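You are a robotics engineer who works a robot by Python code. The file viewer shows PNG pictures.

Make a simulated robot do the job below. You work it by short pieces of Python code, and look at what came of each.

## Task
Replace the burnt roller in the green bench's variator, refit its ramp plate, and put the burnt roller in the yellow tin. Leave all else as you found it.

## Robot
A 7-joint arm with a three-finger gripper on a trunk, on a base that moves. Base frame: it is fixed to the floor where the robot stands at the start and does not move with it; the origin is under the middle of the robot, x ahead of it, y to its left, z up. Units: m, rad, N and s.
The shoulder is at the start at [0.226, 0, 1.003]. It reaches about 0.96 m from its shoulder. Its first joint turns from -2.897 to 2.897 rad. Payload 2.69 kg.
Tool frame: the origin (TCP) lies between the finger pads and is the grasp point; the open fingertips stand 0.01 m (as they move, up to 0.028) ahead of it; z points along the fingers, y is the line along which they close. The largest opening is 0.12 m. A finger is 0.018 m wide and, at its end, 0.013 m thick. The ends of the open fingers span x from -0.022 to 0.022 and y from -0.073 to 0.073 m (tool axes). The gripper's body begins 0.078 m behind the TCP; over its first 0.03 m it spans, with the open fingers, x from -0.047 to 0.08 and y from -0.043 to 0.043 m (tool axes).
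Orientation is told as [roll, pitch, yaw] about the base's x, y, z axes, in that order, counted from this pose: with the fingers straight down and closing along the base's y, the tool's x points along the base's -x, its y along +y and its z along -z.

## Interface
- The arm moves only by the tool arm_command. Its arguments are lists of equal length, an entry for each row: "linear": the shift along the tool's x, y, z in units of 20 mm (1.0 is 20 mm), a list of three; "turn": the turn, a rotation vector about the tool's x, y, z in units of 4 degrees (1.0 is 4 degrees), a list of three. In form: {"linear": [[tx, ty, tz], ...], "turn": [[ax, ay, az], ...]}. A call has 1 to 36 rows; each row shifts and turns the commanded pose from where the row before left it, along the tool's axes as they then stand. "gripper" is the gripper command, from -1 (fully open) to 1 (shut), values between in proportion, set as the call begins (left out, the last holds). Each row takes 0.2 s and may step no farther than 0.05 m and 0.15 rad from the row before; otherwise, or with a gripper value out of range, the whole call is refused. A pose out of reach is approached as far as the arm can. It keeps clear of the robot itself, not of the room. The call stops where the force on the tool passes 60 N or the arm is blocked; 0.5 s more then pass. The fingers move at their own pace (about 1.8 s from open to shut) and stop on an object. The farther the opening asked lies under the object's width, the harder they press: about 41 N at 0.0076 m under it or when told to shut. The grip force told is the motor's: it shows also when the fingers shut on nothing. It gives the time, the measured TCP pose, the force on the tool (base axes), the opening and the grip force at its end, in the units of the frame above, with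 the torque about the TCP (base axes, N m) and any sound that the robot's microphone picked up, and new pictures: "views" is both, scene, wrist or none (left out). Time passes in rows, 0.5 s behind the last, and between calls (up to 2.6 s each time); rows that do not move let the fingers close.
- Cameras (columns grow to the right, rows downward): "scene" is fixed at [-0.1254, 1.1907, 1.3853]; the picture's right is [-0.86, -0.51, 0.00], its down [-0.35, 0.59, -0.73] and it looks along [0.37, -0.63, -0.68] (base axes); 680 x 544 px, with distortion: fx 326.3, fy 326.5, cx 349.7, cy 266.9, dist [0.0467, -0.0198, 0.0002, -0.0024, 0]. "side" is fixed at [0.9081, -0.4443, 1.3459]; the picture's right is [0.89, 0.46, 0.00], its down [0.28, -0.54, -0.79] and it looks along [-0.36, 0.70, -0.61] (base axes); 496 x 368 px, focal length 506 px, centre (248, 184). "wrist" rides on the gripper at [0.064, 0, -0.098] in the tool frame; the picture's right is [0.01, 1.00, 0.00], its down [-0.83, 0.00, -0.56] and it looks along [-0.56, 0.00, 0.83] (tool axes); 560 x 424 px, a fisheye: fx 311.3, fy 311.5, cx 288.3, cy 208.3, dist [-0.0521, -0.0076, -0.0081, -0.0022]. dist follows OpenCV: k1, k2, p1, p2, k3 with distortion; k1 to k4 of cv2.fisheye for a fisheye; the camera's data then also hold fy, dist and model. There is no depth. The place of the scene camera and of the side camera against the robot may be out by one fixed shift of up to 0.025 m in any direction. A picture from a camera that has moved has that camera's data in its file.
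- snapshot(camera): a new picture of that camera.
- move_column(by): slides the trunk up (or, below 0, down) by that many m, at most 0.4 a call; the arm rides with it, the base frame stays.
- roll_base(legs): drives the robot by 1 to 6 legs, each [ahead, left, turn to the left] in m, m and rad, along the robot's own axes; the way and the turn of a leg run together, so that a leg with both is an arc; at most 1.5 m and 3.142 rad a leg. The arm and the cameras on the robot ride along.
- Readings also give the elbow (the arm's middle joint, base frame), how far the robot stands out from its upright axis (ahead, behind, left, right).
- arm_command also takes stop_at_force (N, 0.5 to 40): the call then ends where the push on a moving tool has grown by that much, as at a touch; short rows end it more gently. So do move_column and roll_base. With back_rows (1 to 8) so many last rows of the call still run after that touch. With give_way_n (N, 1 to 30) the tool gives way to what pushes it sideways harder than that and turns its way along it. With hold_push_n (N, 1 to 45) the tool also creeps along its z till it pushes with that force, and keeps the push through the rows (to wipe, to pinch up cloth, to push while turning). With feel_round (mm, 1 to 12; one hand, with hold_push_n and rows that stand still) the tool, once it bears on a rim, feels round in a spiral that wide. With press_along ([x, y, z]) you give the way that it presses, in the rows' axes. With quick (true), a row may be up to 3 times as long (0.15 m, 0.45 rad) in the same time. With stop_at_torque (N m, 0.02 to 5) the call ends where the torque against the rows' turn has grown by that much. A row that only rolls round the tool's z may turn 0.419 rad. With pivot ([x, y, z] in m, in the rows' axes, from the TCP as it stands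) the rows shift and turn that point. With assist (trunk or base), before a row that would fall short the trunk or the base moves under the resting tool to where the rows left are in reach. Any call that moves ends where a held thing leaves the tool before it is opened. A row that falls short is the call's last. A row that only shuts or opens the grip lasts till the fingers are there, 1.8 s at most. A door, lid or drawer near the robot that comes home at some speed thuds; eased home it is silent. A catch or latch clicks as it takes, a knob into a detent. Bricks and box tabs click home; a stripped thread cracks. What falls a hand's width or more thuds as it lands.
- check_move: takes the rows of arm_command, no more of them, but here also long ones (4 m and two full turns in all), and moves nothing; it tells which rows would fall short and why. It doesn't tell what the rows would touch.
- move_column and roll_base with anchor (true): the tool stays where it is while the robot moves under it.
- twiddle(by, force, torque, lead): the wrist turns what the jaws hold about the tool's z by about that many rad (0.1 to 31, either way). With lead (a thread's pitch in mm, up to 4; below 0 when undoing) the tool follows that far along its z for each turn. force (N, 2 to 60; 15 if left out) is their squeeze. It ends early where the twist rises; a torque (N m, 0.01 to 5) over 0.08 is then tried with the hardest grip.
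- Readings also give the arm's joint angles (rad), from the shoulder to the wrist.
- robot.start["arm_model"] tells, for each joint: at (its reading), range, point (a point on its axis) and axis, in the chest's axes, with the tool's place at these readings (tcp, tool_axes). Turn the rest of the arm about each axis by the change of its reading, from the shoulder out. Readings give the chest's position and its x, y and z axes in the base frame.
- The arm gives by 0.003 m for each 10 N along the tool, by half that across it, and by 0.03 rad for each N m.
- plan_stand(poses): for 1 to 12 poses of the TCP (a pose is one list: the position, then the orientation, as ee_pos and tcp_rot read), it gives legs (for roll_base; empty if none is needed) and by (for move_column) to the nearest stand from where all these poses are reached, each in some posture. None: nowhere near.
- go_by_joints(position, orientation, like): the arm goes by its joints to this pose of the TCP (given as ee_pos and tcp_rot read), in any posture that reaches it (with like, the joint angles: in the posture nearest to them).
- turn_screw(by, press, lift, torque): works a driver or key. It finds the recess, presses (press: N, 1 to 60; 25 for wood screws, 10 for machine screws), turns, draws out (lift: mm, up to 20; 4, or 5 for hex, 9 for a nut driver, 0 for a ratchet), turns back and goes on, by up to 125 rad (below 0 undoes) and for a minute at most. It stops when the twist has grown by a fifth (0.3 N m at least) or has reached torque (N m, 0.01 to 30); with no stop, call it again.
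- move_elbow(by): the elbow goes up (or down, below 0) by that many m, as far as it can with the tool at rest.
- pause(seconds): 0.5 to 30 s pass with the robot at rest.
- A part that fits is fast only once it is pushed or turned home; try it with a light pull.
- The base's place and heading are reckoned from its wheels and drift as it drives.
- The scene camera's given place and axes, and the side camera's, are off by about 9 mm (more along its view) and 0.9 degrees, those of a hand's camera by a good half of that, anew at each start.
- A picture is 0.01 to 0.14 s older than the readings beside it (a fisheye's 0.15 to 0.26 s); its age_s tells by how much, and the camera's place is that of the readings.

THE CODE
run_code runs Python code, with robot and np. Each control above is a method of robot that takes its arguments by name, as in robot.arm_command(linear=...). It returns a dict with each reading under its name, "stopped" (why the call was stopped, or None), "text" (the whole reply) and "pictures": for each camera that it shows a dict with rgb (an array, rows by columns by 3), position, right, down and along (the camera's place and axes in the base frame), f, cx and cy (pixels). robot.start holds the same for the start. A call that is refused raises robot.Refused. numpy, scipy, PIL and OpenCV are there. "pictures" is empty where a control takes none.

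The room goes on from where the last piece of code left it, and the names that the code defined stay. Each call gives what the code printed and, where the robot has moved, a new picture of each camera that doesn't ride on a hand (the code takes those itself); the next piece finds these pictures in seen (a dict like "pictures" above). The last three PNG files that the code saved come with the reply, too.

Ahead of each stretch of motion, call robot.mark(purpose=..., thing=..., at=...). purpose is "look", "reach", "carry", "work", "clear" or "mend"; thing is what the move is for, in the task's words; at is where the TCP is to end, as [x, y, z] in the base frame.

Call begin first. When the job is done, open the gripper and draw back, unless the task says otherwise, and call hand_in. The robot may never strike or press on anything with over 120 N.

Request:
begin()

```text
The code runs in /workdir/runs/start0.
time: 0.0
ee_pos: [0.4578, 0.2146, 0.9896]
tcp_rot: [0.0, 0.001, 0.0]
wrist_force: [0.7, 0.0, -0.2]
torque: [-0.01, -0.01, 0.0]
gripper_width: 0.12
finger_force: 0.2
joint angles: [-1.836, 1.695, 0.944, 2.211, 1.065, 1.976, 2.62]
elbow: [0.1608, 0.351, 1.0677]
trunk travel left (down, up): [-0.58, 0.033]
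robot x, y, heading: [0.0023, 0.0017, 0.002]
stands out: [0.507, 0.306, 0.423, 0.306]
chest position: [0.1263, 0.001, 1.0021]
chest axes: [[1.0, 0.0, 0.0], [0.0, 1.0, 0.0], [0.0, 0.0, 1.0]]
at 0 s; pictures: scene, side
```

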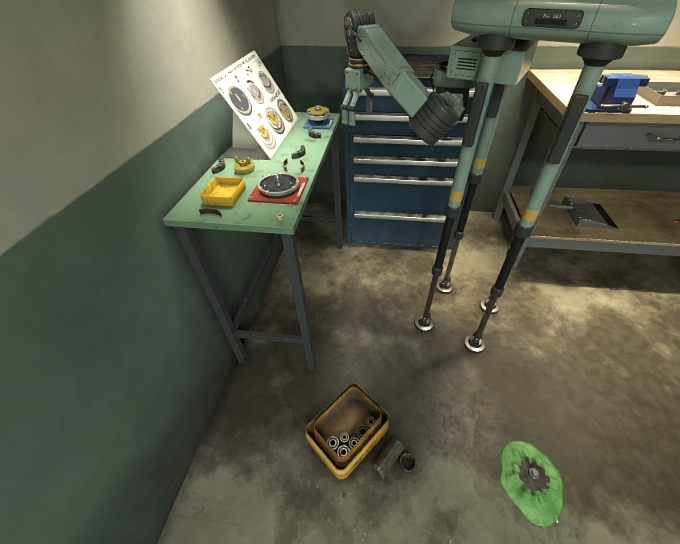

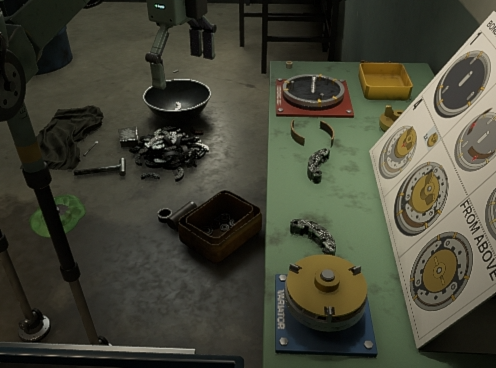

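```python
from PIL import Image
import cv2
print(robot.start.keys())
print(robot.start['arm_model'])
P=robot.start['pictures']
for k,v in P.items():
    print(k,{a:b for a,b in v.items() if a!='rgb'})
def save(rgb,name,box=None,s=1):
    im=Image.fromarray(rgb)
    if box: im=im.crop(box)
    im=im.resize((int(im.width*s),int(im.height*s)),Image.LANCZOS)
    im.save(name)
save(P['scene']['rgb'],'a.png',(150,30,400,250),5)
save(P['side']['rgb'],'b.png',(240,0,496,368),3.5)
r=robot.snapshot(camera='wrist')
print({a:b for a,b in r['pictures']['wrist'].items() if a!='rgb'})
save(r['pictures']['wrist']['rgb'],'c.png',None,2)
```

```text
dict_keys(['stopped', 'text', 'time', 'ee_pos', 'tcp_rot', 'wrist_force', 'torque', 'gripper_width', 'finger_force', 'joint angles', 'elbow', 'trunk travel left (down, up)', 'robot x, y, heading', 'stands out', 'chest position', 'chest axes', 'pictures', 'arm_model'])
{'at': [-1.83591, 1.69384, 0.94405, 2.21098, 1.06413, 1.97501, 2.61991], 'range': [[-2.86234, 2.86234], [-1.15192, 2.16421], [-2.56563, 2.56563], [0.03491, 2.56563], [-2.86234, 2.86234], [-2.00713, 2.00713], [-3.00197, 3.00197]], 'point': [[0.1, 0.0, 0.1], [0.1, 0.0, 0.0], [0.0719, 0.1034, 0.0133], [0.0347, 0.3498, 0.0647], [0.136, 0.3272, 0.1258], [0.3312, 0.2152, 0.2221], [0.3312, 0.2152, 0.1521]], 'axis': [[0.0, 0.0, -1.0], [0.9651, 0.2619, 0.0], [-0.26, 0.9578, 0.1228], [0.54, 0.2496, -0.8038], [0.7973, -0.4576, 0.3935], [0.4978, 0.8673, 0.0], [0.0002, -0.0001, -1.0]], 'slides': [False, False, False, False, False, False, False], 'tcp': [0.3312, 0.2152, -0.0133], 'tool_axes': [[-1.0, -0.0006, -0.0002], [-0.0006, 1.0, -0.0001], [0.0002, -0.0001, -1.0]]}
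scene {'position': array([-0.1254,  1.1907,  1.3853]), 'right': array([-0.8596, -0.511 ,  0.    ]), 'down': array([-0.3488,  0.5868, -0.7307]), 'along': array([ 0.3734, -0.6281, -0.6827]), 'f': 326.3, 'cx': 349.7, 'cy': 266.9, 'fy': 326.5, 'dist': array([ 0.0467, -0.0198,  0.0002, -0.0024,  0.    ]), 'model': 'radial', 'age_s': 0.056}
wrist {'position': array([0.3931, 0.2132, 1.0872]), 'right': array([-0.0047,  1.    , -0.    ]), 'down': array([0.8315, 0.0039, 0.5555]), 'along': array([ 0.5554,  0.0026, -0.8315]), 'f': 311.3, 'cx': 288.3, 'cy': 208.3, 'fy': 311.5, 'dist': array([-0.0521, -0.0076, -0.0081, -0.0022]), 'model': 'fisheye', 'age_s': 0.248}
side {'position': array([ 0.9081, -0.4443,  1.3459]), 'right': array([0.8882, 0.4595, 0.    ]), 'down': array([ 0.28  , -0.5412, -0.7929]), 'along': array([-0.3644,  0.7042, -0.6093]), 'f': 505.5, 'cx': 248.0, 'cy': 184.0, 'age_s': 0.056}
{'position': array([0.3931, 0.2132, 1.0872]), 'right': array([-0.0047,  1.    , -0.    ]), 'down': array([0.8315, 0.0039, 0.5555]), 'along': array([ 0.5554,  0.0026, -0.8315]), 'f': 311.3, 'cx': 288.3, 'cy': 208.3, 'fy': 311.5, 'dist': array([-0.0521, -0.0076, -0.0081, -0.0022]), 'model': 'fisheye', 'age_s': 0.248}
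at 0 s; pictures: a.png, b.png, c.png
```

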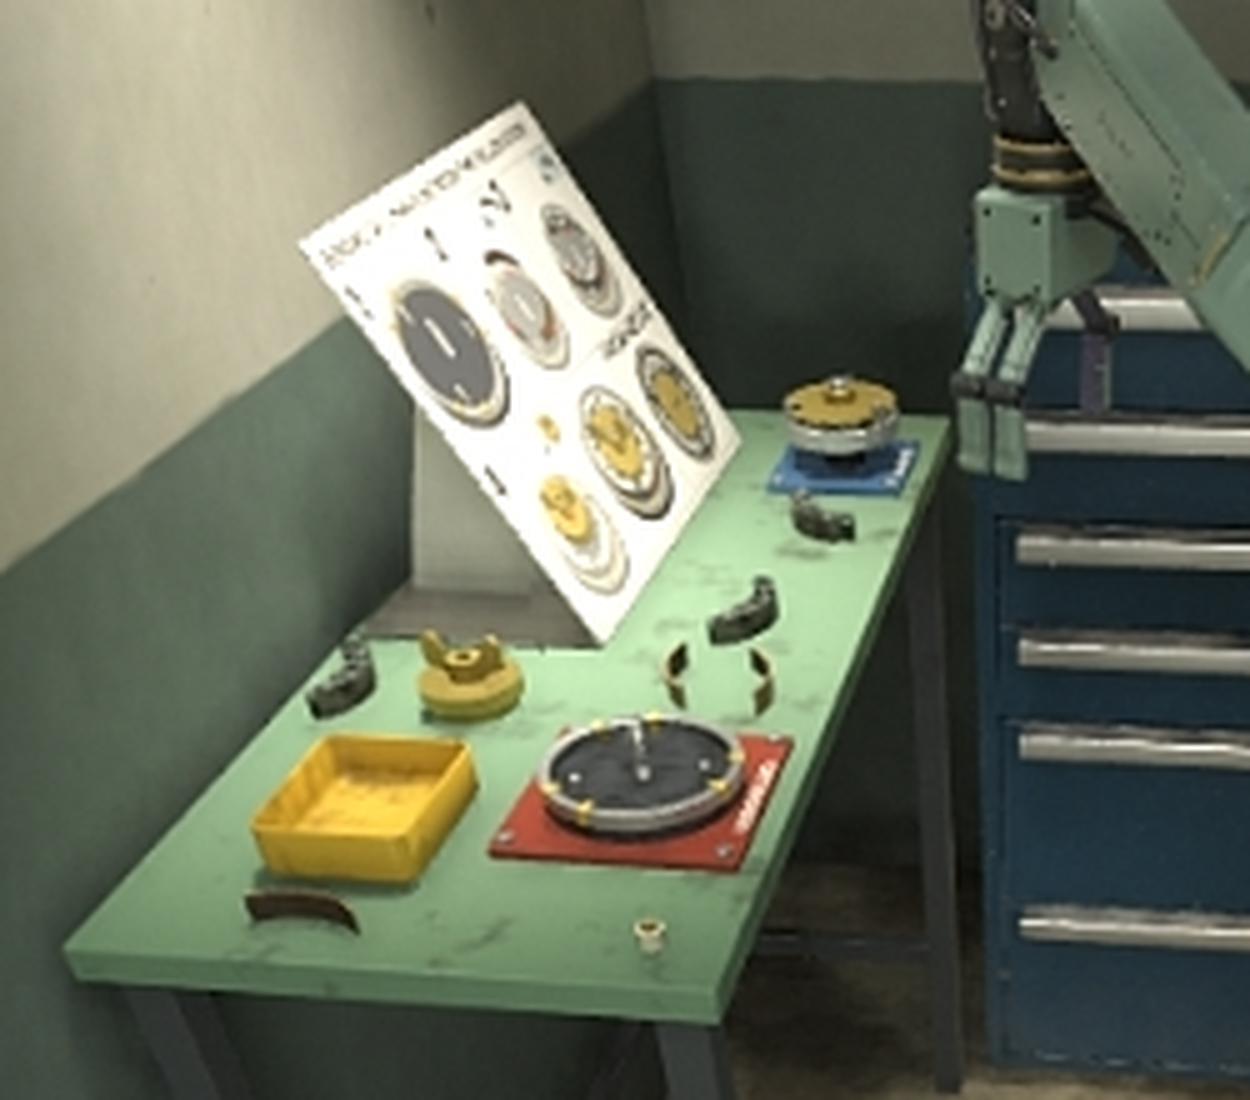

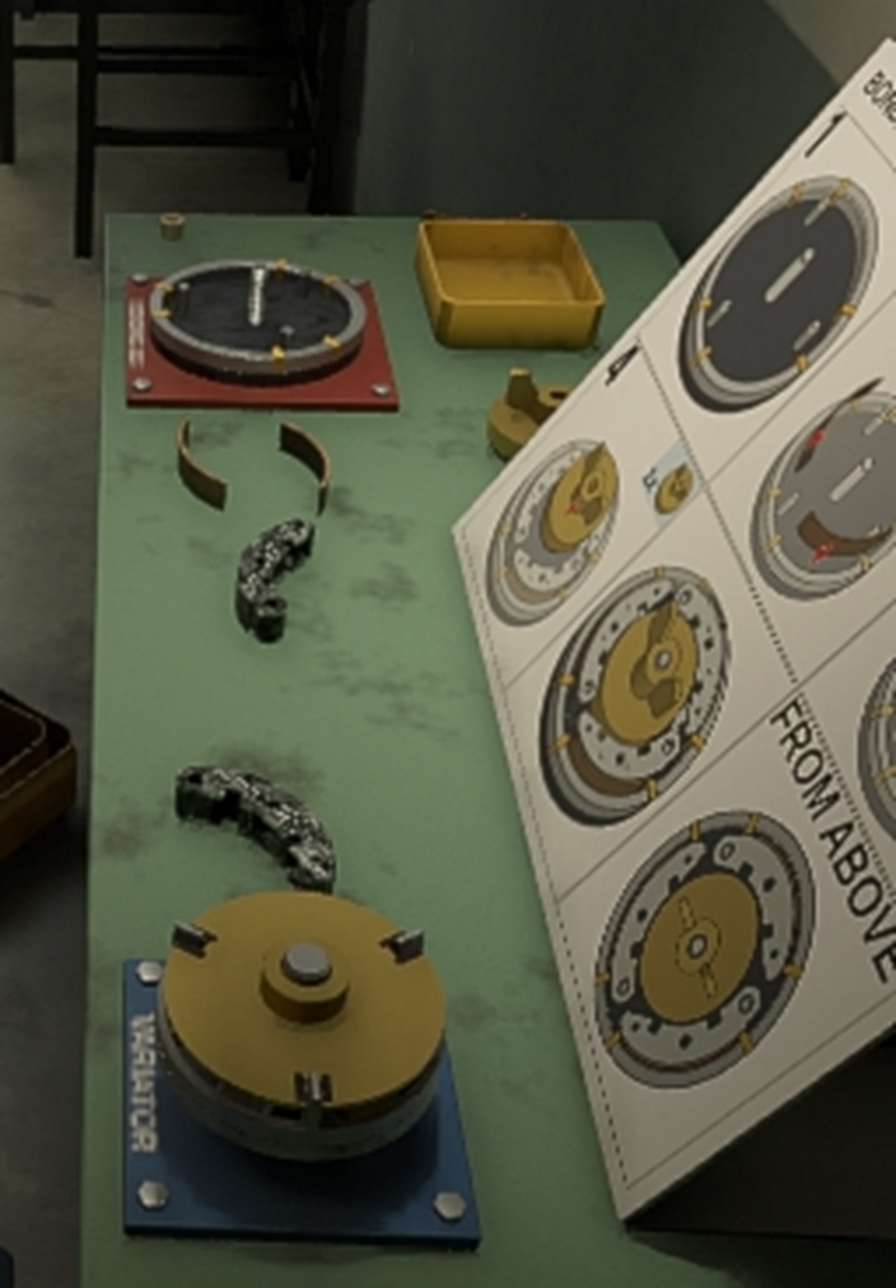

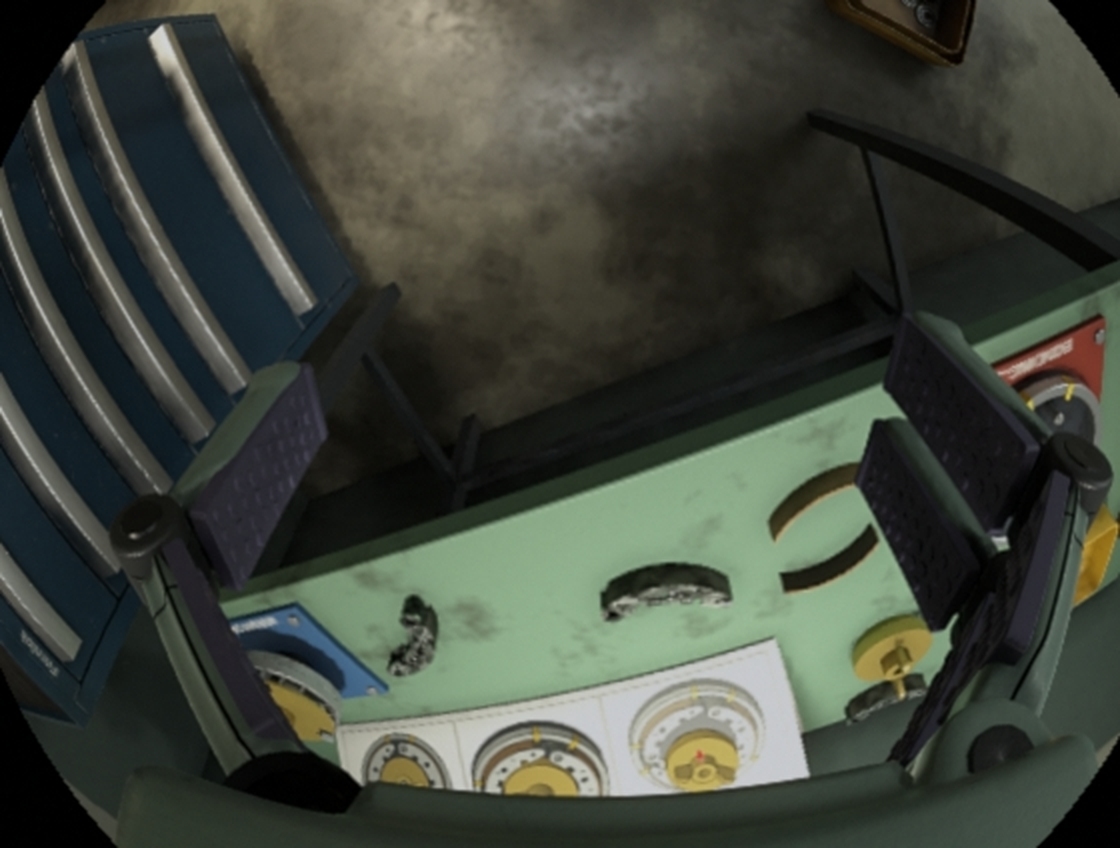

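```python
from scipy.spatial.transform import Rotation as Rot
np.set_printoptions(precision=4,suppress=True,linewidth=150)
def Kof(c): return np.array([[c['f'],0,c['cx']],[0,c.get('fy',c['f']),c['cy']],[0,0,1.]])
def Rc(c): return np.array([c['right'],c['down'],c['along']]).T
def ray(c,uv):
    p=np.array(uv,float).reshape(-1,1,2)
    if c.get('model')=='fisheye': n=cv2.fisheye.undistortPoints(p,Kof(c),np.array(c['dist'],float))
    else: n=cv2.undistortPoints(p,Kof(c),np.array(c.get('dist',np.zeros(5)),float))
    n=n.reshape(-1,2); d=np.c_[n,np.ones(len(n))]@Rc(c).T
    d/=np.linalg.norm(d,axis=1)[:,None]
    return d if np.ndim(uv)>1 else d[0]
def proj(c,X):
    X=np.array(X,float); Y=(X.reshape(-1,3)-c['position'])@Rc(c)
    if c.get('model')=='fisheye': u,_=cv2.fisheye.projectPoints(Y.reshape(-1,1,3),np.zeros(3),np.zeros(3),Kof(c),np.array(c['dist'],float))
    else: u,_=cv2.projectPoints(Y.reshape(-1,1,3),np.zeros(3),np.zeros(3),Kof(c),np.array(c.get('dist',np.zeros(5)),float))
    u=u.reshape(-1,2)
    return u if X.ndim>1 else u[0]
def onz(c,uv,z):
    d=ray(c,uv); p=np.array(c['position'])
    return p+d*((z-p[2])/d[...,2])[...,None]
def tri(obs):
    A=np.zeros((3,3));b=np.zeros(3)
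    for c,uv in obs:
        d=ray(c,uv);M=np.eye(3)-np.outer(d,d);A+=M;b+=M@c['position']
    X=np.linalg.solve(A,b)
    return X,[np.round(proj(c,X)-uv,1) for c,uv in obs]
from PIL import ImageDraw
def zoom(rgb,name,box,s,step=10,pts=None,gamma=1.0):
    a=(255*(rgb/255.)**gamma).astype(np.uint8)
    im=Image.fromarray(a).crop(box); im=im.resize((int(im.width*s),int(im.height*s)),Image.BICUBIC)
    d=ImageDraw.Draw(im)
    for x in range(-(-box[0]//step)*step,box[2],step):
        X=(x-box[0]+.5)*s; d.line([(X,0),(X,8)],fill='cyan'); d.text((X+2,8),str(x),fill='cyan')
    for y in range(-(-box[1]//step)*step,box[3],step):
        Y=(y-box[1]+.5)*s; d.line([(0,Y),(8,Y)],fill='cyan'); d.text((10,Y-5),str(y),fill='cyan')
    if pts is not None:
        for p in pts:
            X=(p[0]-box[0]+.5)*s;Y=(p[1]-box[1]+.5)*s
            d.ellipse([X-1.5,Y-1.5,X+1.5,Y+1.5],fill='red')
    im.save(name)
def avg(cam,n=6):
    L=[robot.snapshot(camera=cam)['pictures'][cam] for i in range(n)]
    c=dict(L[-1]); c['rgb']=np.mean([l['rgb'].astype(float) for l in L],0).round().astype(np.uint8); return c
S0=avg('scene');D0=avg('side');W0=avg('wrist')
zoom(D0['rgb'],'a.png',(260,230,400,368),8)
zoom(S0['rgb'],'b.png',(290,95,350,150),18)
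zoom(S0['rgb'],'c.png',(190,160,320,235),9)
```

```text
at 0 s; pictures: a.png, b.png, c.png
```

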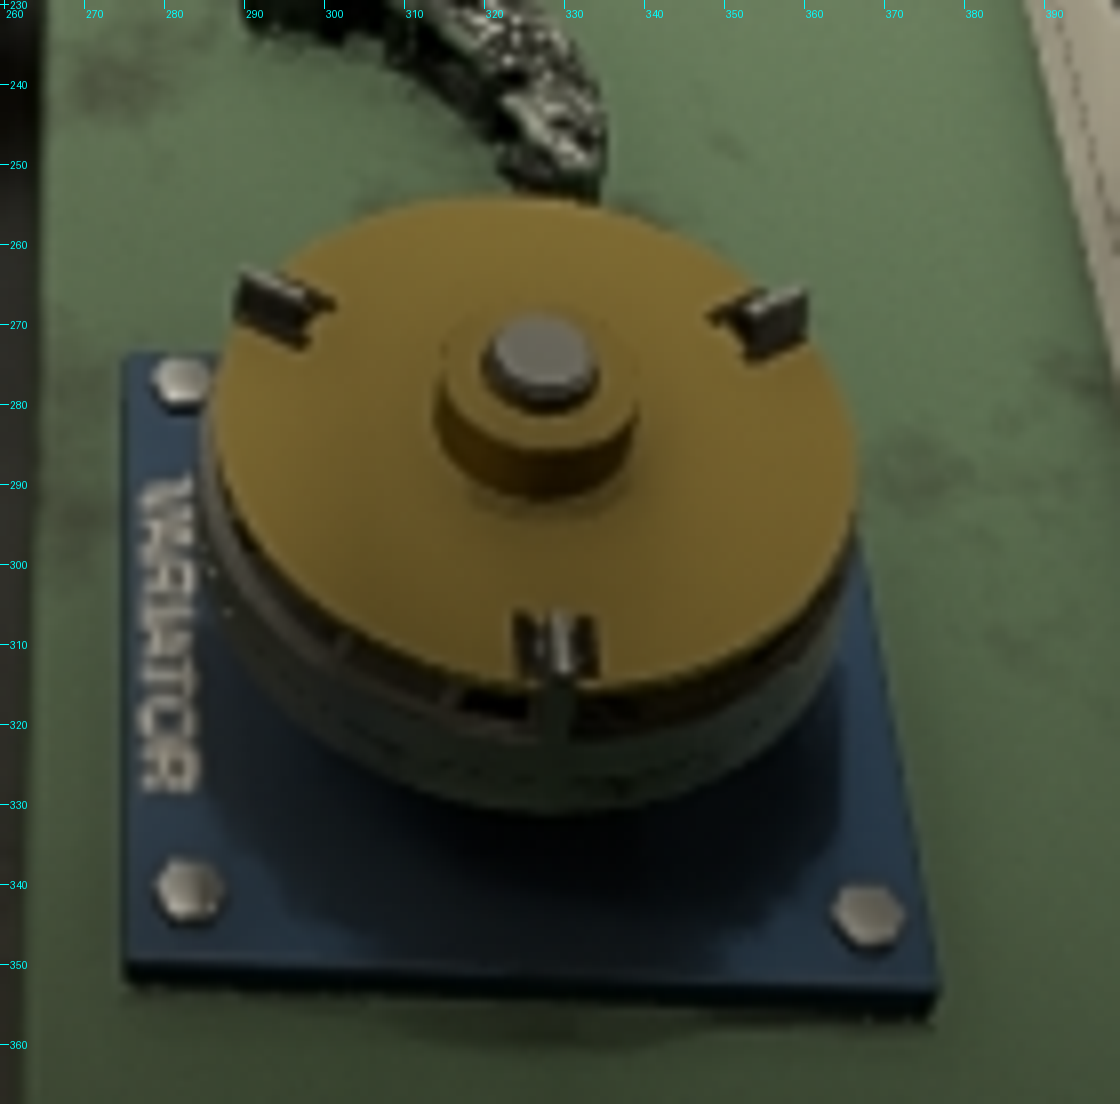

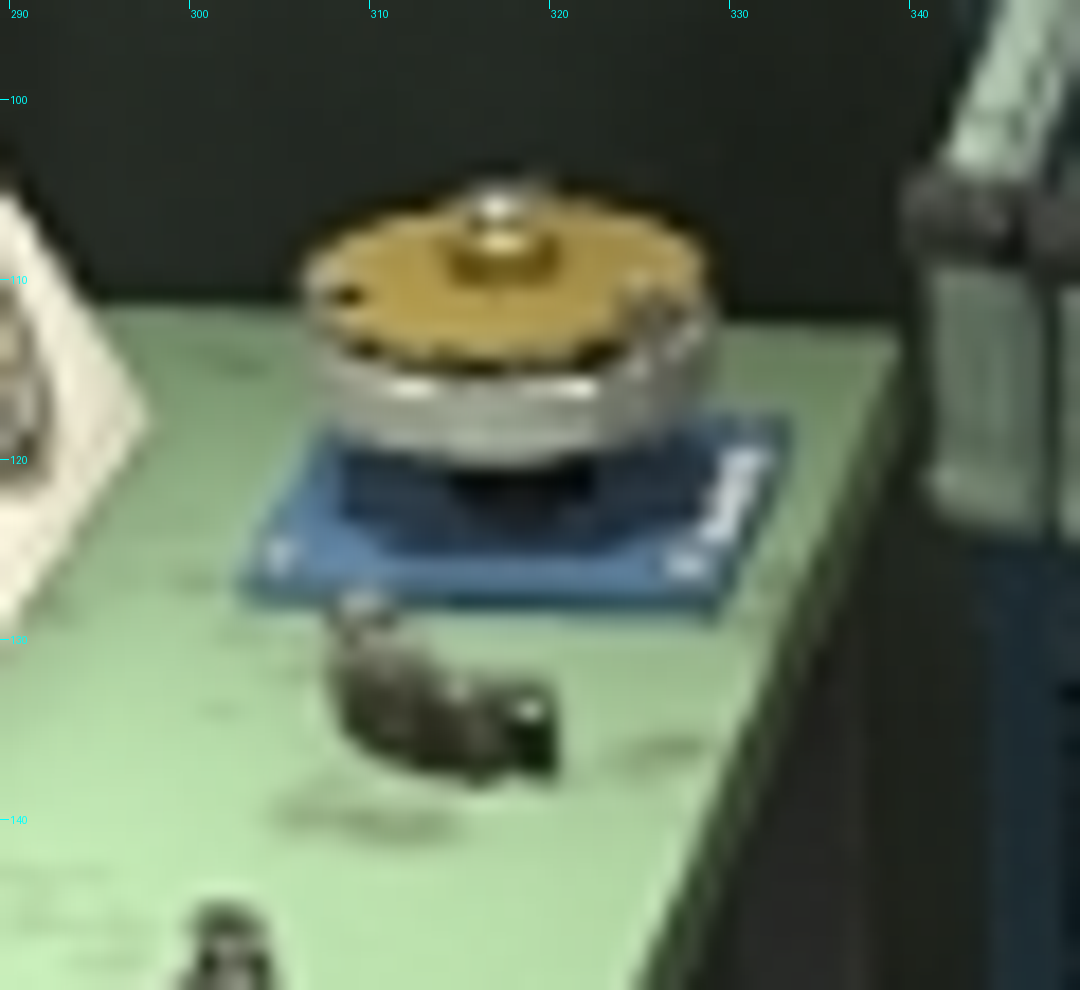

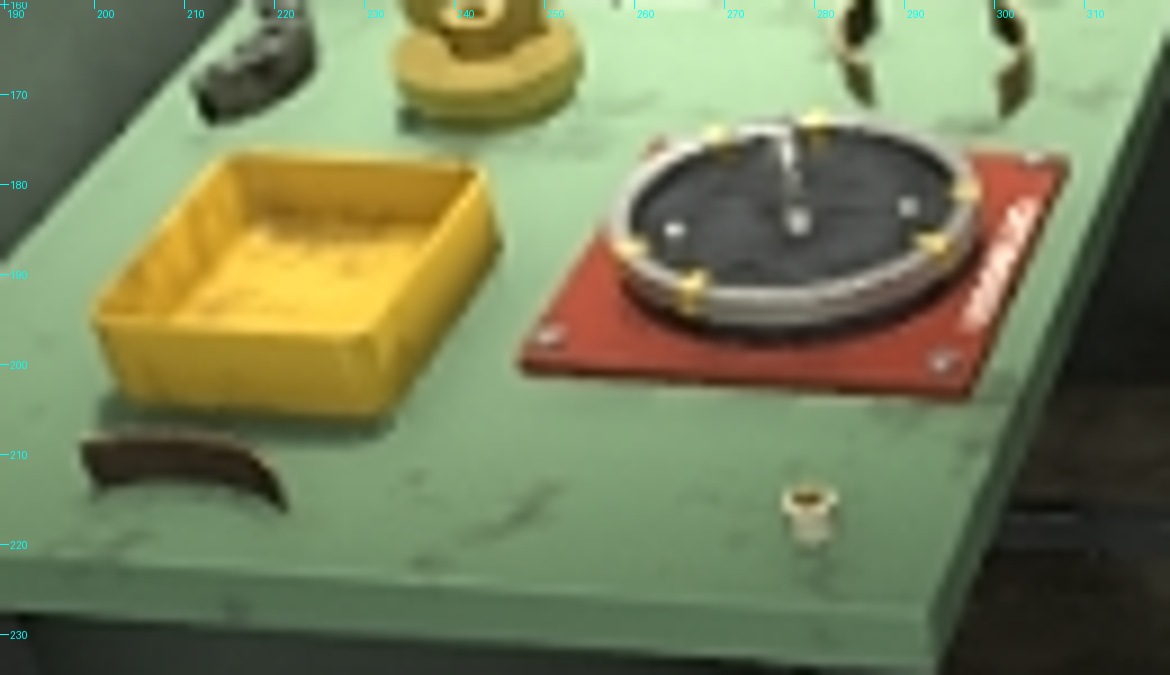

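```python
zoom(D0['rgb'],'a.png',(260,50,430,160),7,gamma=0.8)
zoom(W0['rgb'],'b.png',(100,270,240,400),8)
zoom(W0['rgb'],'c.png',(370,130,560,370),5)
```

```text
at 0 s; pictures: a.png, b.png, c.png
```

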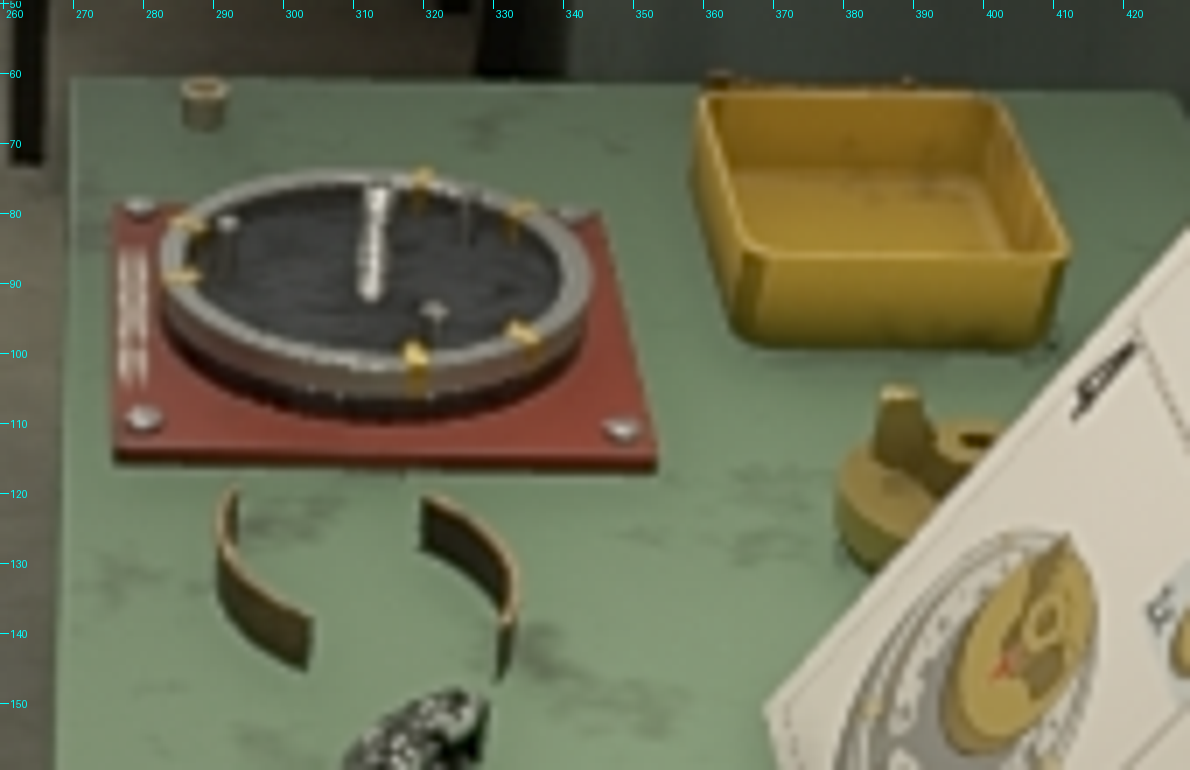

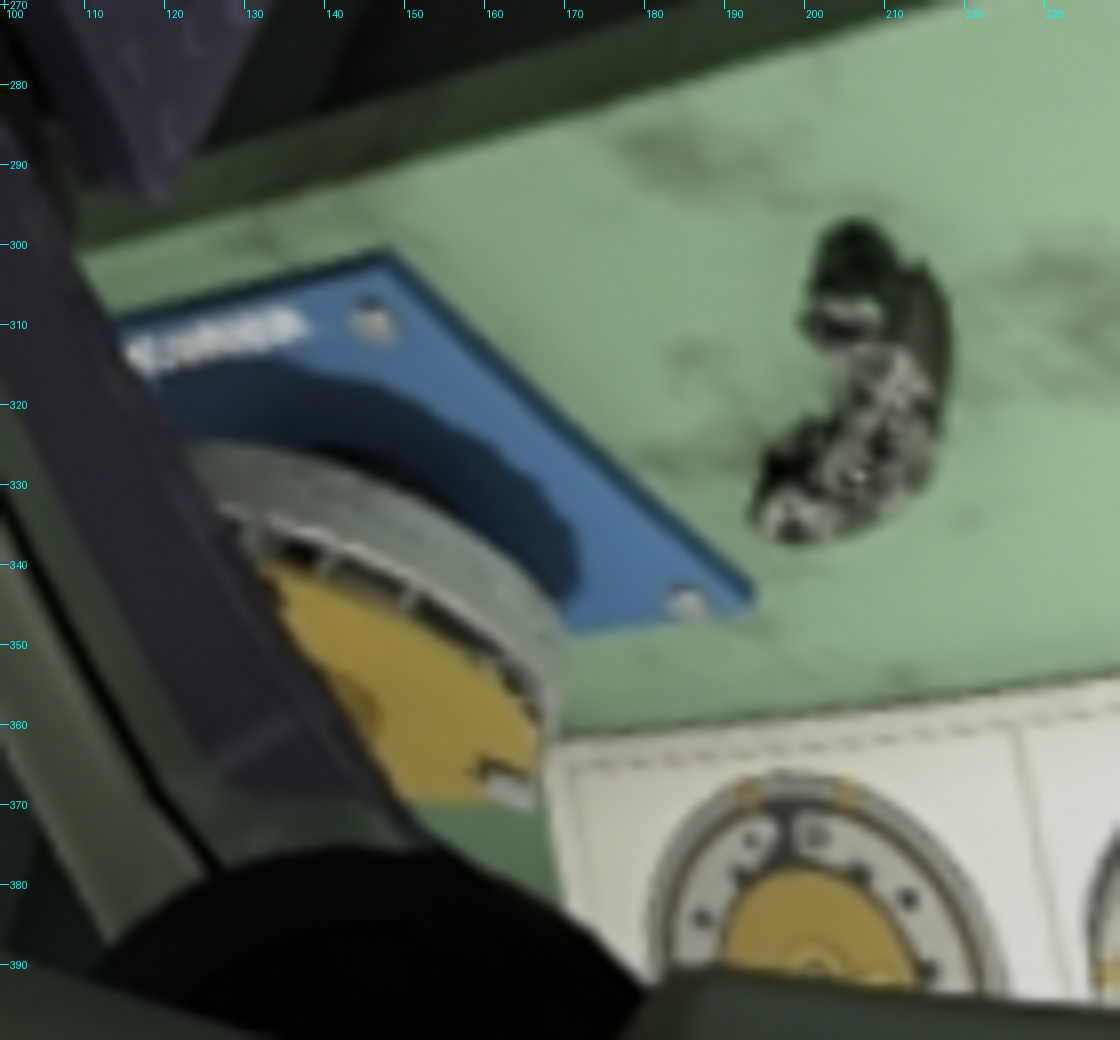

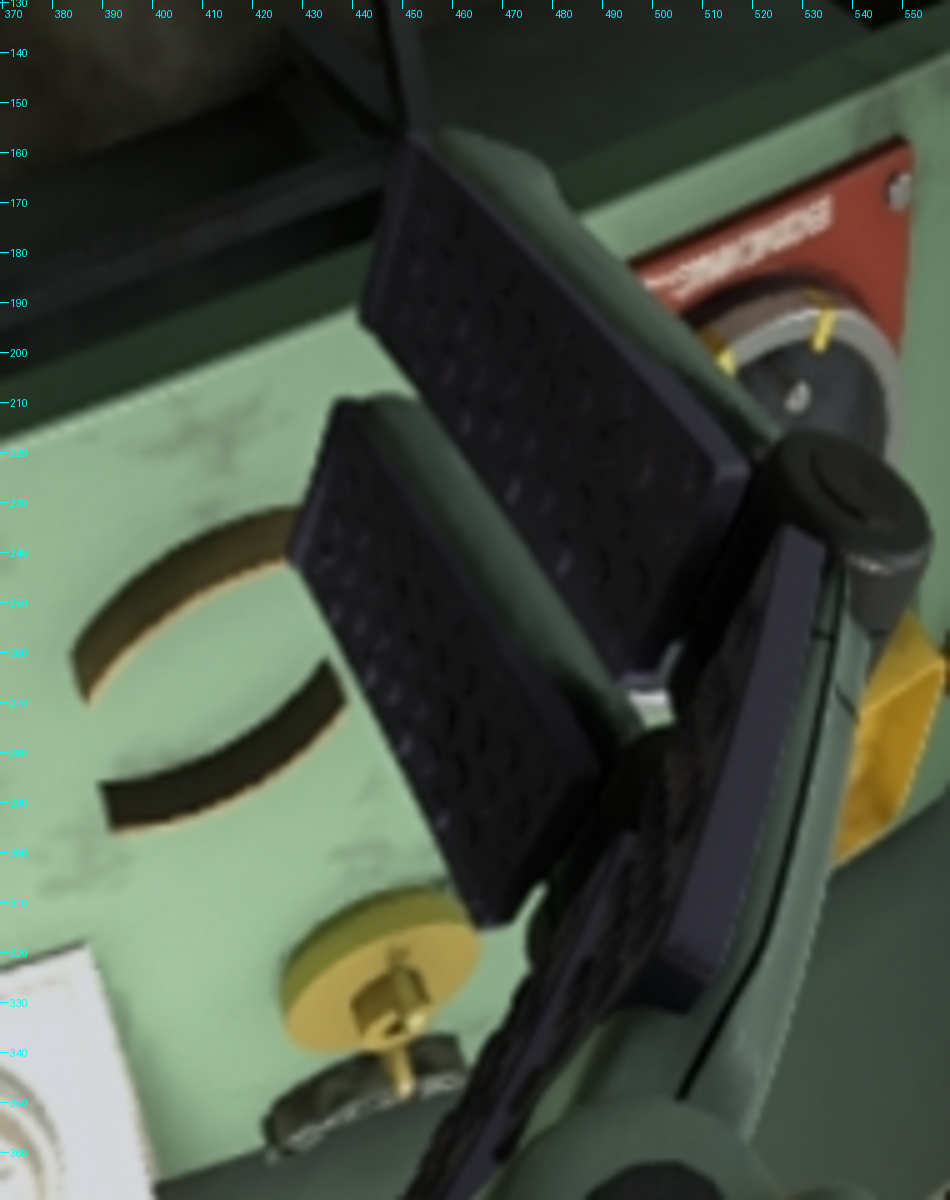

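```python
F={
'bluebolt_FL':[(D0,(282.2,277)),(S0,(327.5,125.8)),(W0,(146,309.8))],
'bluebolt_BL':[(S0,(305,125.2)),(W0,(185.3,345))],
'bluecorner_FL':[(D0,(275,273.7)),(S0,(329.5,127.7)),(W0,(147.7,302.5))],
'shaft':[(D0,(327.2,273.7)),(S0,(317.3,105.3))],
'redbolt_FL':[(D0,(279.5,78.8)),(S0,(294,199.5)),(W0,(549.5,168))],
'redbolt_FR':[(D0,(280,109)),(S0,(304.3,177))],
'redbolt_BL':[(D0,(340.7,80)),(S0,(250.3,196.6))],
'redcorner_FL':[(D0,(275.7,78.5)),(S0,(297,202.5)),(W0,(551,158.5))],
'roller_top':[(D0,(288.7,62.2)),(S0,(279.4,214.8))],
'card':[(D0,(368.5,150.8)),(S0,(270.5,158.5)),(W0,(386.7,318.7))],
'lin1':[(D0,(304,137.7)),(W0,(387,270.2))],
'lin1b':[(D0,(303.5,145.3)),(W0,(383.7,260.7))],
'lin2':[(D0,(331.5,139.3)),(W0,(391.5,295.7))],
'lin2b':[(D0,(330.7,146.7)),(W0,(389.3,286))],
'tin_FR':[(D0,(366,85.5)),(S0,(243,178))],
'tin_BR':[(D0,(412,86)),(S0,(215,176.5))],
'tin_FL':[(D0,(359.5,63)),(S0,(230.5,196.8))],
'tin_BL':[(D0,(401,63)),(S0,(200,195))],
'bench_FL':[(D0,(269.5,61)),(S0,(293,227))],
'ribB':[(D0,(359.5,265.5)),(W0,(165.5,369.5))],
}
for k,o in F.items(): print(k,*tri(o))
```

```text
bluebolt_FL [ 0.7294 -0.0128  0.8429] [array([-4.6, -6.8]), array([-5.2,  2.6]), array([-13.7,  -3.4])]
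bluebolt_BL [0.7554 0.0743 0.8795] [array([-0.1, -0.3]), array([ 0. , -0.9])]
bluecorner_FL [ 0.7164 -0.0075  0.8384] [array([-4.6, -7. ]), array([-5.4,  2.8]), array([-14.4,  -3.6])]
shaft [ 0.7984 -0.0629  0.9157] [array([-10.3,   2.4]), array([-2.6, -0.7])]
redbolt_FL [0.4868 0.5179 0.8447] [array([-1.3, -2.1]), array([-3. , -1.1]), array([-4.5, -6.7])]
redbolt_FR [0.5449 0.3828 0.842 ] [array([-3.6,  0.9]), array([-2.1, -0.5])]
redbolt_BL [0.6126 0.57   0.8402] [array([-1.6,  0.8]), array([-1.2, -0.5])]
redcorner_FL [0.4751 0.5213 0.8403] [array([-1.6, -1.7]), array([-3.5, -1.4]), array([-4.2, -7.2])]
roller_top [0.47   0.603  0.8405] [array([-2. ,  0.7]), array([-1.7, -0.5])]
card [0.7402 0.3397 0.8393] [array([-4.7, -5. ]), array([-3.6,  0.7]), array([-8.9, -1.8])]
lin1 [0.6347 0.3225 0.8424] [array([ 2.5, -3. ]), array([-4. , -4.7])]
lin1b [0.6352 0.3224 0.8257] [array([ 2.6, -3. ]), array([-4. , -4.6])]
lin2 [0.6819 0.3401 0.8427] [array([ 2.2, -3. ]), array([-3.3, -3.9])]
lin2b [0.682  0.341  0.8257] [array([ 2.2, -2.9]), array([-3.3, -3.9])]
tin_FR [0.6819 0.5223 0.8636] [array([-1.7,  0.9]), array([-1.1, -0.6])]
tin_BR [0.7677 0.5617 0.8637] [array([-2. ,  1.3]), array([-1.4, -0.8])]
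tin_FL [0.6346 0.626  0.8621] [array([-1.9,  1.1]), array([-1.6, -0.8])]
tin_BL [0.7189 0.6663 0.8629] [array([-1.9,  1.4]), array([-1.6, -0.9])]
bench_FL [0.4124 0.6168 0.8265] [array([-2.3,  0.6]), array([-2. , -0.4])]
ribB [0.8339 0.0138 0.8843] [array([ 4.4, -3.5]), array([-2.8, -3.4])]
at 0 s; pictures: none, as the robot has not moved
```

```python
R0=np.diag([-1.,1,-1])
def Rt(rpy): return Rot.from_euler('xyz',rpy).as_matrix()@R0
def rpy_of(R): return Rot.from_matrix(R@R0.T).as_euler('xyz')
st=robot.start
p=np.array(st['ee_pos']);R=Rt(st['tcp_rot'])
tips=np.array([[-.009,-.06,.01],[.009,-.06,.01],[-.009,-.073,.01],[.009,-.073,.01],[-.022,.06,.01],[-.004,.06,.01],[.004,.06,.01],[.022,.06,.01],[-.022,.073,.01],[.022,.073,.01]])
X=p+tips@R.T
zoom(D0['rgb'],'a.png',(135,0,235,100),10,pts=proj(D0,X),gamma=.6)
zoom(S0['rgb'],'b.png',(330,60,390,135),14,pts=proj(S0,X),gamma=.7)
zoom(W0['rgb'],'c.png',(0,100,560,424),2.5,step=20,pts=proj(W0,X),gamma=.6)
print(proj(D0,X),proj(S0,X),proj(W0,X))
```

```text
[[174.7382  85.3499]
 [165.3796  82.9999]
 [170.1056  88.6808]
 [160.6781  86.2768]
 [219.406   59.2477]
 [210.5564  57.2994]
 [206.6648  56.4426]
 [198.0006  54.5352]
 [223.0737  56.549 ]
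 [201.819   51.9313]] [[355.3834 118.4371]
 [359.8756 119.3877]
 [357.2295 117.2996]
 [361.7008 118.2363]
 [333.6752 128.9369]
 [338.3286 130.0232]
 [340.4149 130.5095]
 [345.1501 131.6118]
 [331.5161 130.2389]
 [343.047  132.9562]] [[157.2928 211.1197]
 [148.7467 175.8241]
 [133.3566 210.923 ]
 [123.8795 176.843 ]
 [416.4639 234.6634]
 [425.5961 202.8592]
 [429.6351 187.3195]
 [438.3279 149.3698]
 [439.2577 234.    ]
 [463.1594 151.7693]]
at 0 s; pictures: a.png, b.png, c.png
```

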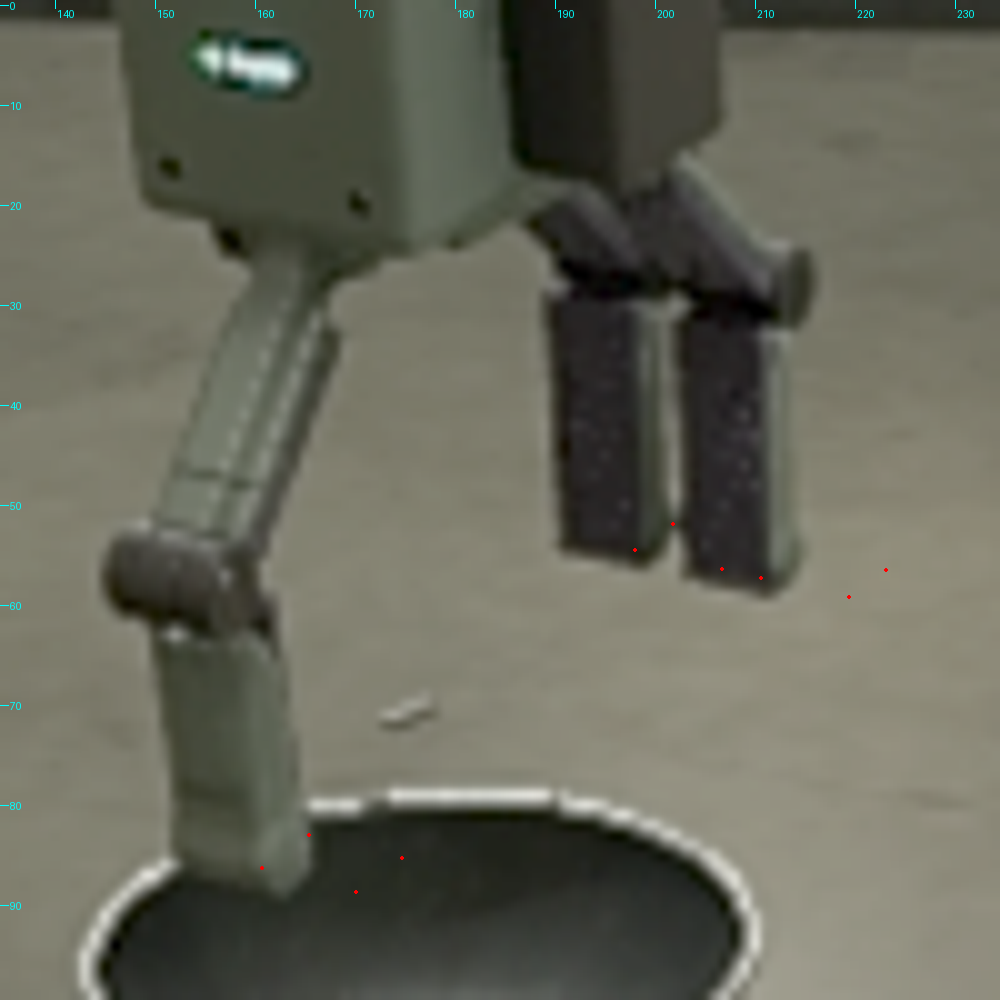

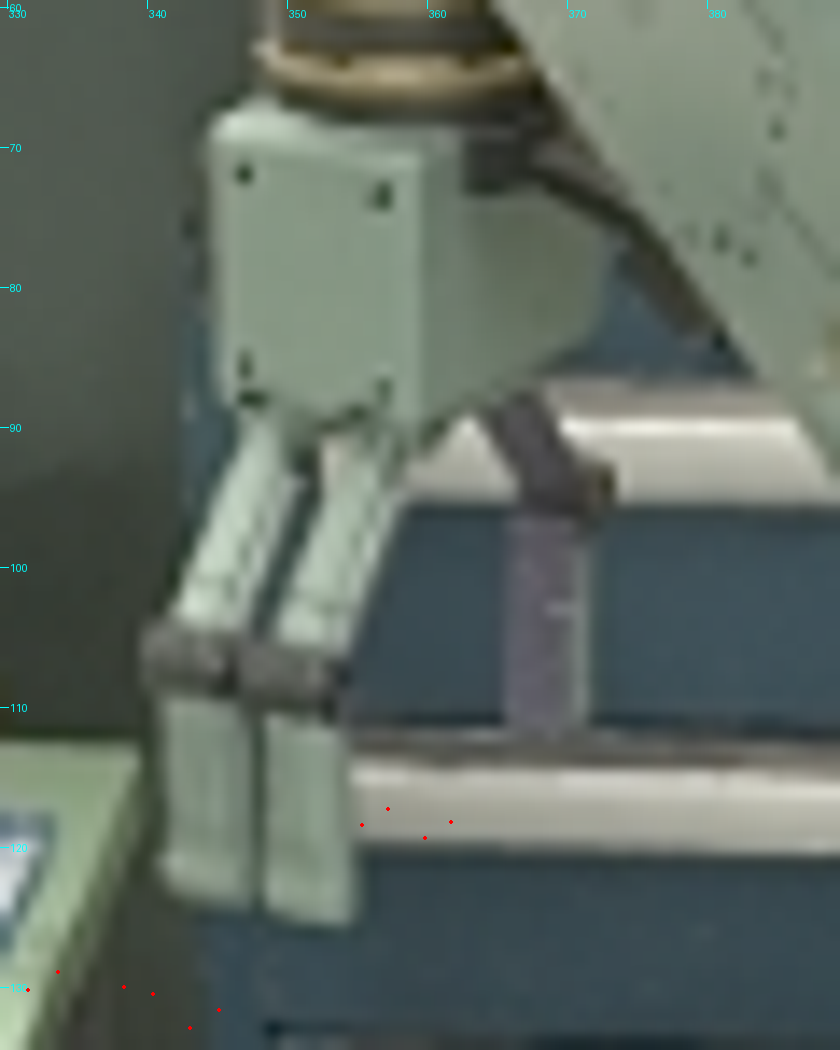

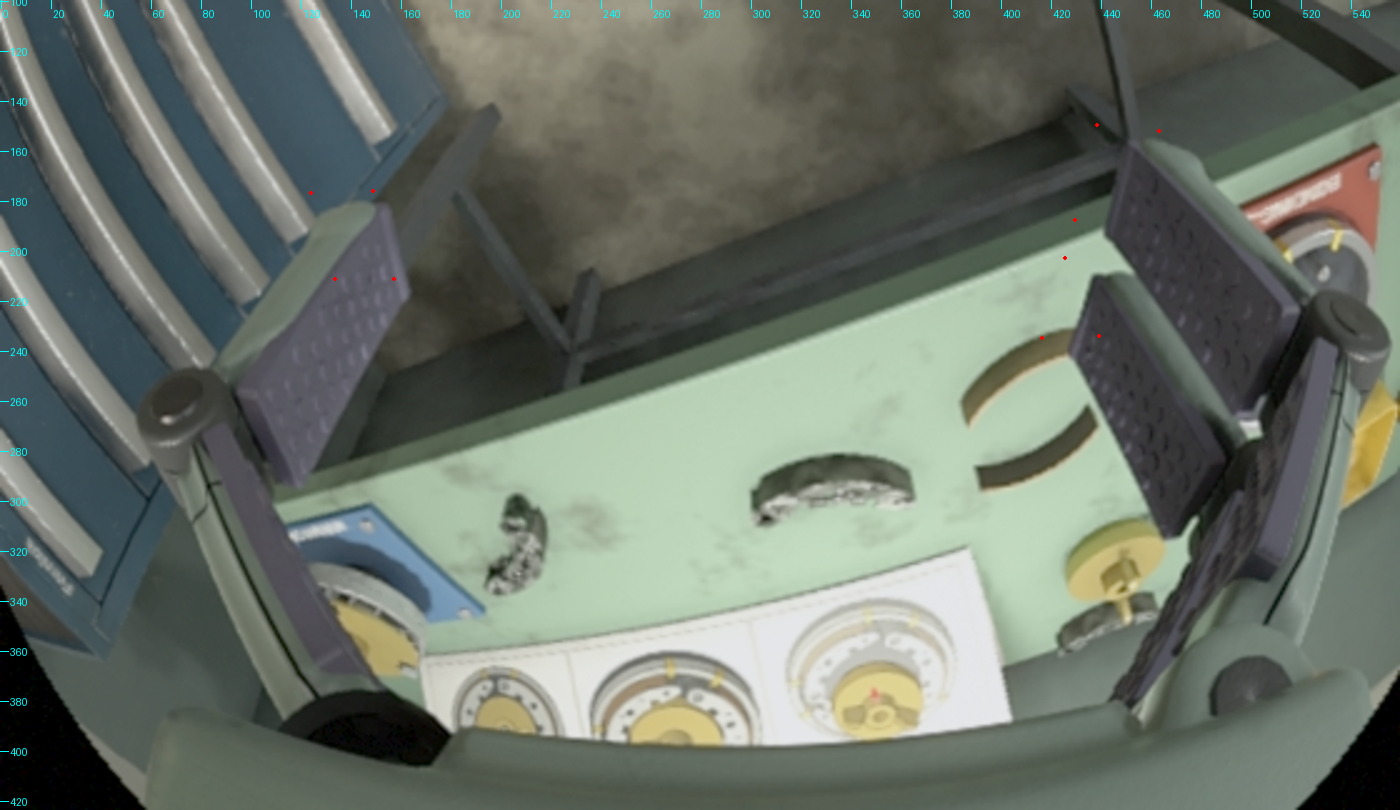

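```python
from scipy.optimize import least_squares
S0['name']='scene';D0['name']='side';W0['name']='wrist'
W0['p']=np.array(st['ee_pos']);W0['R']=Rt(st['tcp_rot'])
CAL={k:np.zeros(6) for k in('scene','side','wrist')}
def cor(c,cal=None):
    v=(cal or CAL)[c['name']]; R=Rc(c); 
    U,_,Vt=np.linalg.svd(R);R=U@Vt
    R2=R@Rot.from_rotvec(v[3:]).as_matrix()
    d=dict(c); d['position']=c['position']+R@v[:3]; d['right'],d['down'],d['along']=R2.T; return d
def T(c,x): return c['p']+c['R']@np.array(x)
KN=[(W0,T(W0,[.009,-.06,.01]),(154.5,182)),(W0,T(W0,[-.009,-.06,.01]),(163.5,217)),
(W0,T(W0,[.022,.06,.01]),(449.5,157)),(W0,T(W0,[.004,.06,.01]),(441.5,193.5)),(W0,T(W0,[-.004,.06,.01]),(436.5,210)),(W0,T(W0,[-.022,.06,.01]),(427,241)),
(D0,T(W0,[.022,.06,.01]),(190.5,54.5)),(D0,T(W0,[-.022,.06,.01]),(211.5,59)),(D0,T(W0,[-.009,-.073,.01]),(162,89.3)),(D0,T(W0,[.009,-.073,.01]),(152,86.5)),
(S0,T(W0,[-.022,.073,.01]),(341,123)),(S0,T(W0,[.022,.073,.01]),(353,125.7)),(S0,T(W0,[-.009,-.06,.01]),(365.5,111.5)),(S0,T(W0,[.009,-.06,.01]),(370,112.3))]
def bundle(F,KN,same=(),verbose=True):
    keys=list(F); X0=np.array([tri([(cor(c),u) for c,u in F[k]])[0] for k in keys])
    names=['scene','side','wrist']; sig={'scene':[.02]*3+[.015]*3,'side':[.02]*3+[.015]*3,'wrist':[.004]*3+[.008]*3}
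    def res(v):
        cal={n:v[6*i:6*i+6] for i,n in enumerate(names)}; X=v[18:].reshape(-1,3); r=[]
        cc={}
        def C(c):
            if id(c) not in cc: cc[id(c)]=cor(c,cal)
            return cc[id(c)]
        for n in names: r+=list(cal[n]/sig[n])
        for k,x in zip(keys,X):
            for c,u in F[k]: r+=list((proj(C(c),x)-u)/.6)
        for c,x,u in KN: r+=list((proj(C(c),x)-u)/(1.5 if c['name']=='wrist' else .8))
        for g in same:
            z=np.array([X[keys.index(k)][2] for k in g]); r+=list((z-z.mean())/.0007)
        return np.array(r)
    s=least_squares(res,np.r_[np.concatenate([CAL[n] for n in names]),X0.ravel()],loss='soft_l1',x_scale=0.01)
    for i,n in enumerate(names): CAL[n]=s.x[6*i:6*i+6]
    PT=dict(zip(keys,s.x[18:].reshape(-1,3)))
    if verbose:
        print(CAL)
        for k in keys: print(k,PT[k],[tuple(np.round(proj(cor(c),PT[k])-u,1).tolist()) for c,u in F[k]])
        print([tuple(np.round(proj(cor(c),x)-u,1).tolist()) for c,x,u in KN])
    return PT
same=[['bluebolt_FL','bluebolt_BL','redbolt_FL','redbolt_FR','redbolt_BL'],['lin1b','lin2b','bench_FL'],['tin_FR','tin_BR','tin_FL','tin_BL']]
PT=bundle(F,KN,same[1:])
```

```text
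{'scene': array([-0.0059,  0.0028,  0.0084, -0.0126, -0.0252,  0.0014]), 'side': array([ 0.0093, -0.0033,  0.0029, -0.0035,  0.0032,  0.0061]), 'wrist': array([-0.0038, -0.0022,  0.0026,  0.0057, -0.0033, -0.0016])}
bluebolt_FL [ 0.744 -0.003  0.829] [(0.1, -0.0), (0.1, -0.1), (-0.0, -0.1)]
bluebolt_BL [0.838  0.0372 0.8274] [(-0.1, -0.1), (0.0, -0.1)]
bluecorner_FL [0.7312 0.0025 0.824 ] [(0.2, -0.1), (-0.1, 0.2), (-0.3, -0.2)]
shaft [ 0.811  -0.0288  0.8943] [(-0.0, 0.0), (-0.0, -0.0)]
redbolt_FL [0.4966 0.5403 0.8302] [(0.3, -0.1), (0.3, 0.0), (-0.0, -0.0)]
redbolt_FR [0.5547 0.4125 0.8305] [(0.1, -0.0), (0.2, 0.0)]
redbolt_BL [0.6235 0.5971 0.8303] [(0.3, -0.2), (0.6, 0.2)]
redcorner_FL [0.4848 0.5436 0.8258] [(-0.1, 0.3), (-0.2, -0.2), (0.2, -0.0)]
roller_top [0.4808 0.6284 0.8317] [(0.0, -0.0), (0.0, 0.0)]
card [0.7591 0.3554 0.8233] [(-0.0, -0.1), (-0.2, 0.1), (-0.1, -0.1)]
lin1 [0.6426 0.3252 0.8355] [(0.0, -0.0), (-0.0, -0.0)]
lin1b [0.6429 0.3251 0.8185] [(0.1, 0.0), (-0.0, -0.1)]
lin2 [0.6905 0.3427 0.8356] [(-0.0, 0.0), (0.0, 0.0)]
lin2b [0.6903 0.3436 0.8184] [(-0.0, 0.1), (0.0, 0.0)]
tin_FR [0.6927 0.5507 0.8532] [(0.3, -0.2), (0.5, 0.1)]
tin_BR [0.7803 0.5905 0.8533] [(-0.1, 0.0), (-0.1, -0.0)]
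tin_FL [0.646  0.6526 0.8532] [(-0.2, 0.0), (-0.2, -0.2)]
tin_BL [0.7317 0.6931 0.8534] [(-0.3, 0.4), (-0.4, -0.1)]
bench_FL [0.4235 0.6412 0.8184] [(-0.1, -0.1), (-0.2, -0.1)]
ribB [0.8392 0.0127 0.8821] [(-0.2, 0.2), (0.2, 0.3)]
[(0.5, -0.3), (0.1, 0.7), (0.7, -0.9), (-0.8, 0.6), (-0.2, -0.3), (-0.6, 0.4), (-0.4, -0.1), (0.1, 0.0), (-0.4, -0.3), (0.2, 0.2), (0.2, 0.5), (-0.1, 0.4), (-0.2, -0.3), (-0.1, -0.2)]
at 0 s; pictures: none, as the robot has not moved
```

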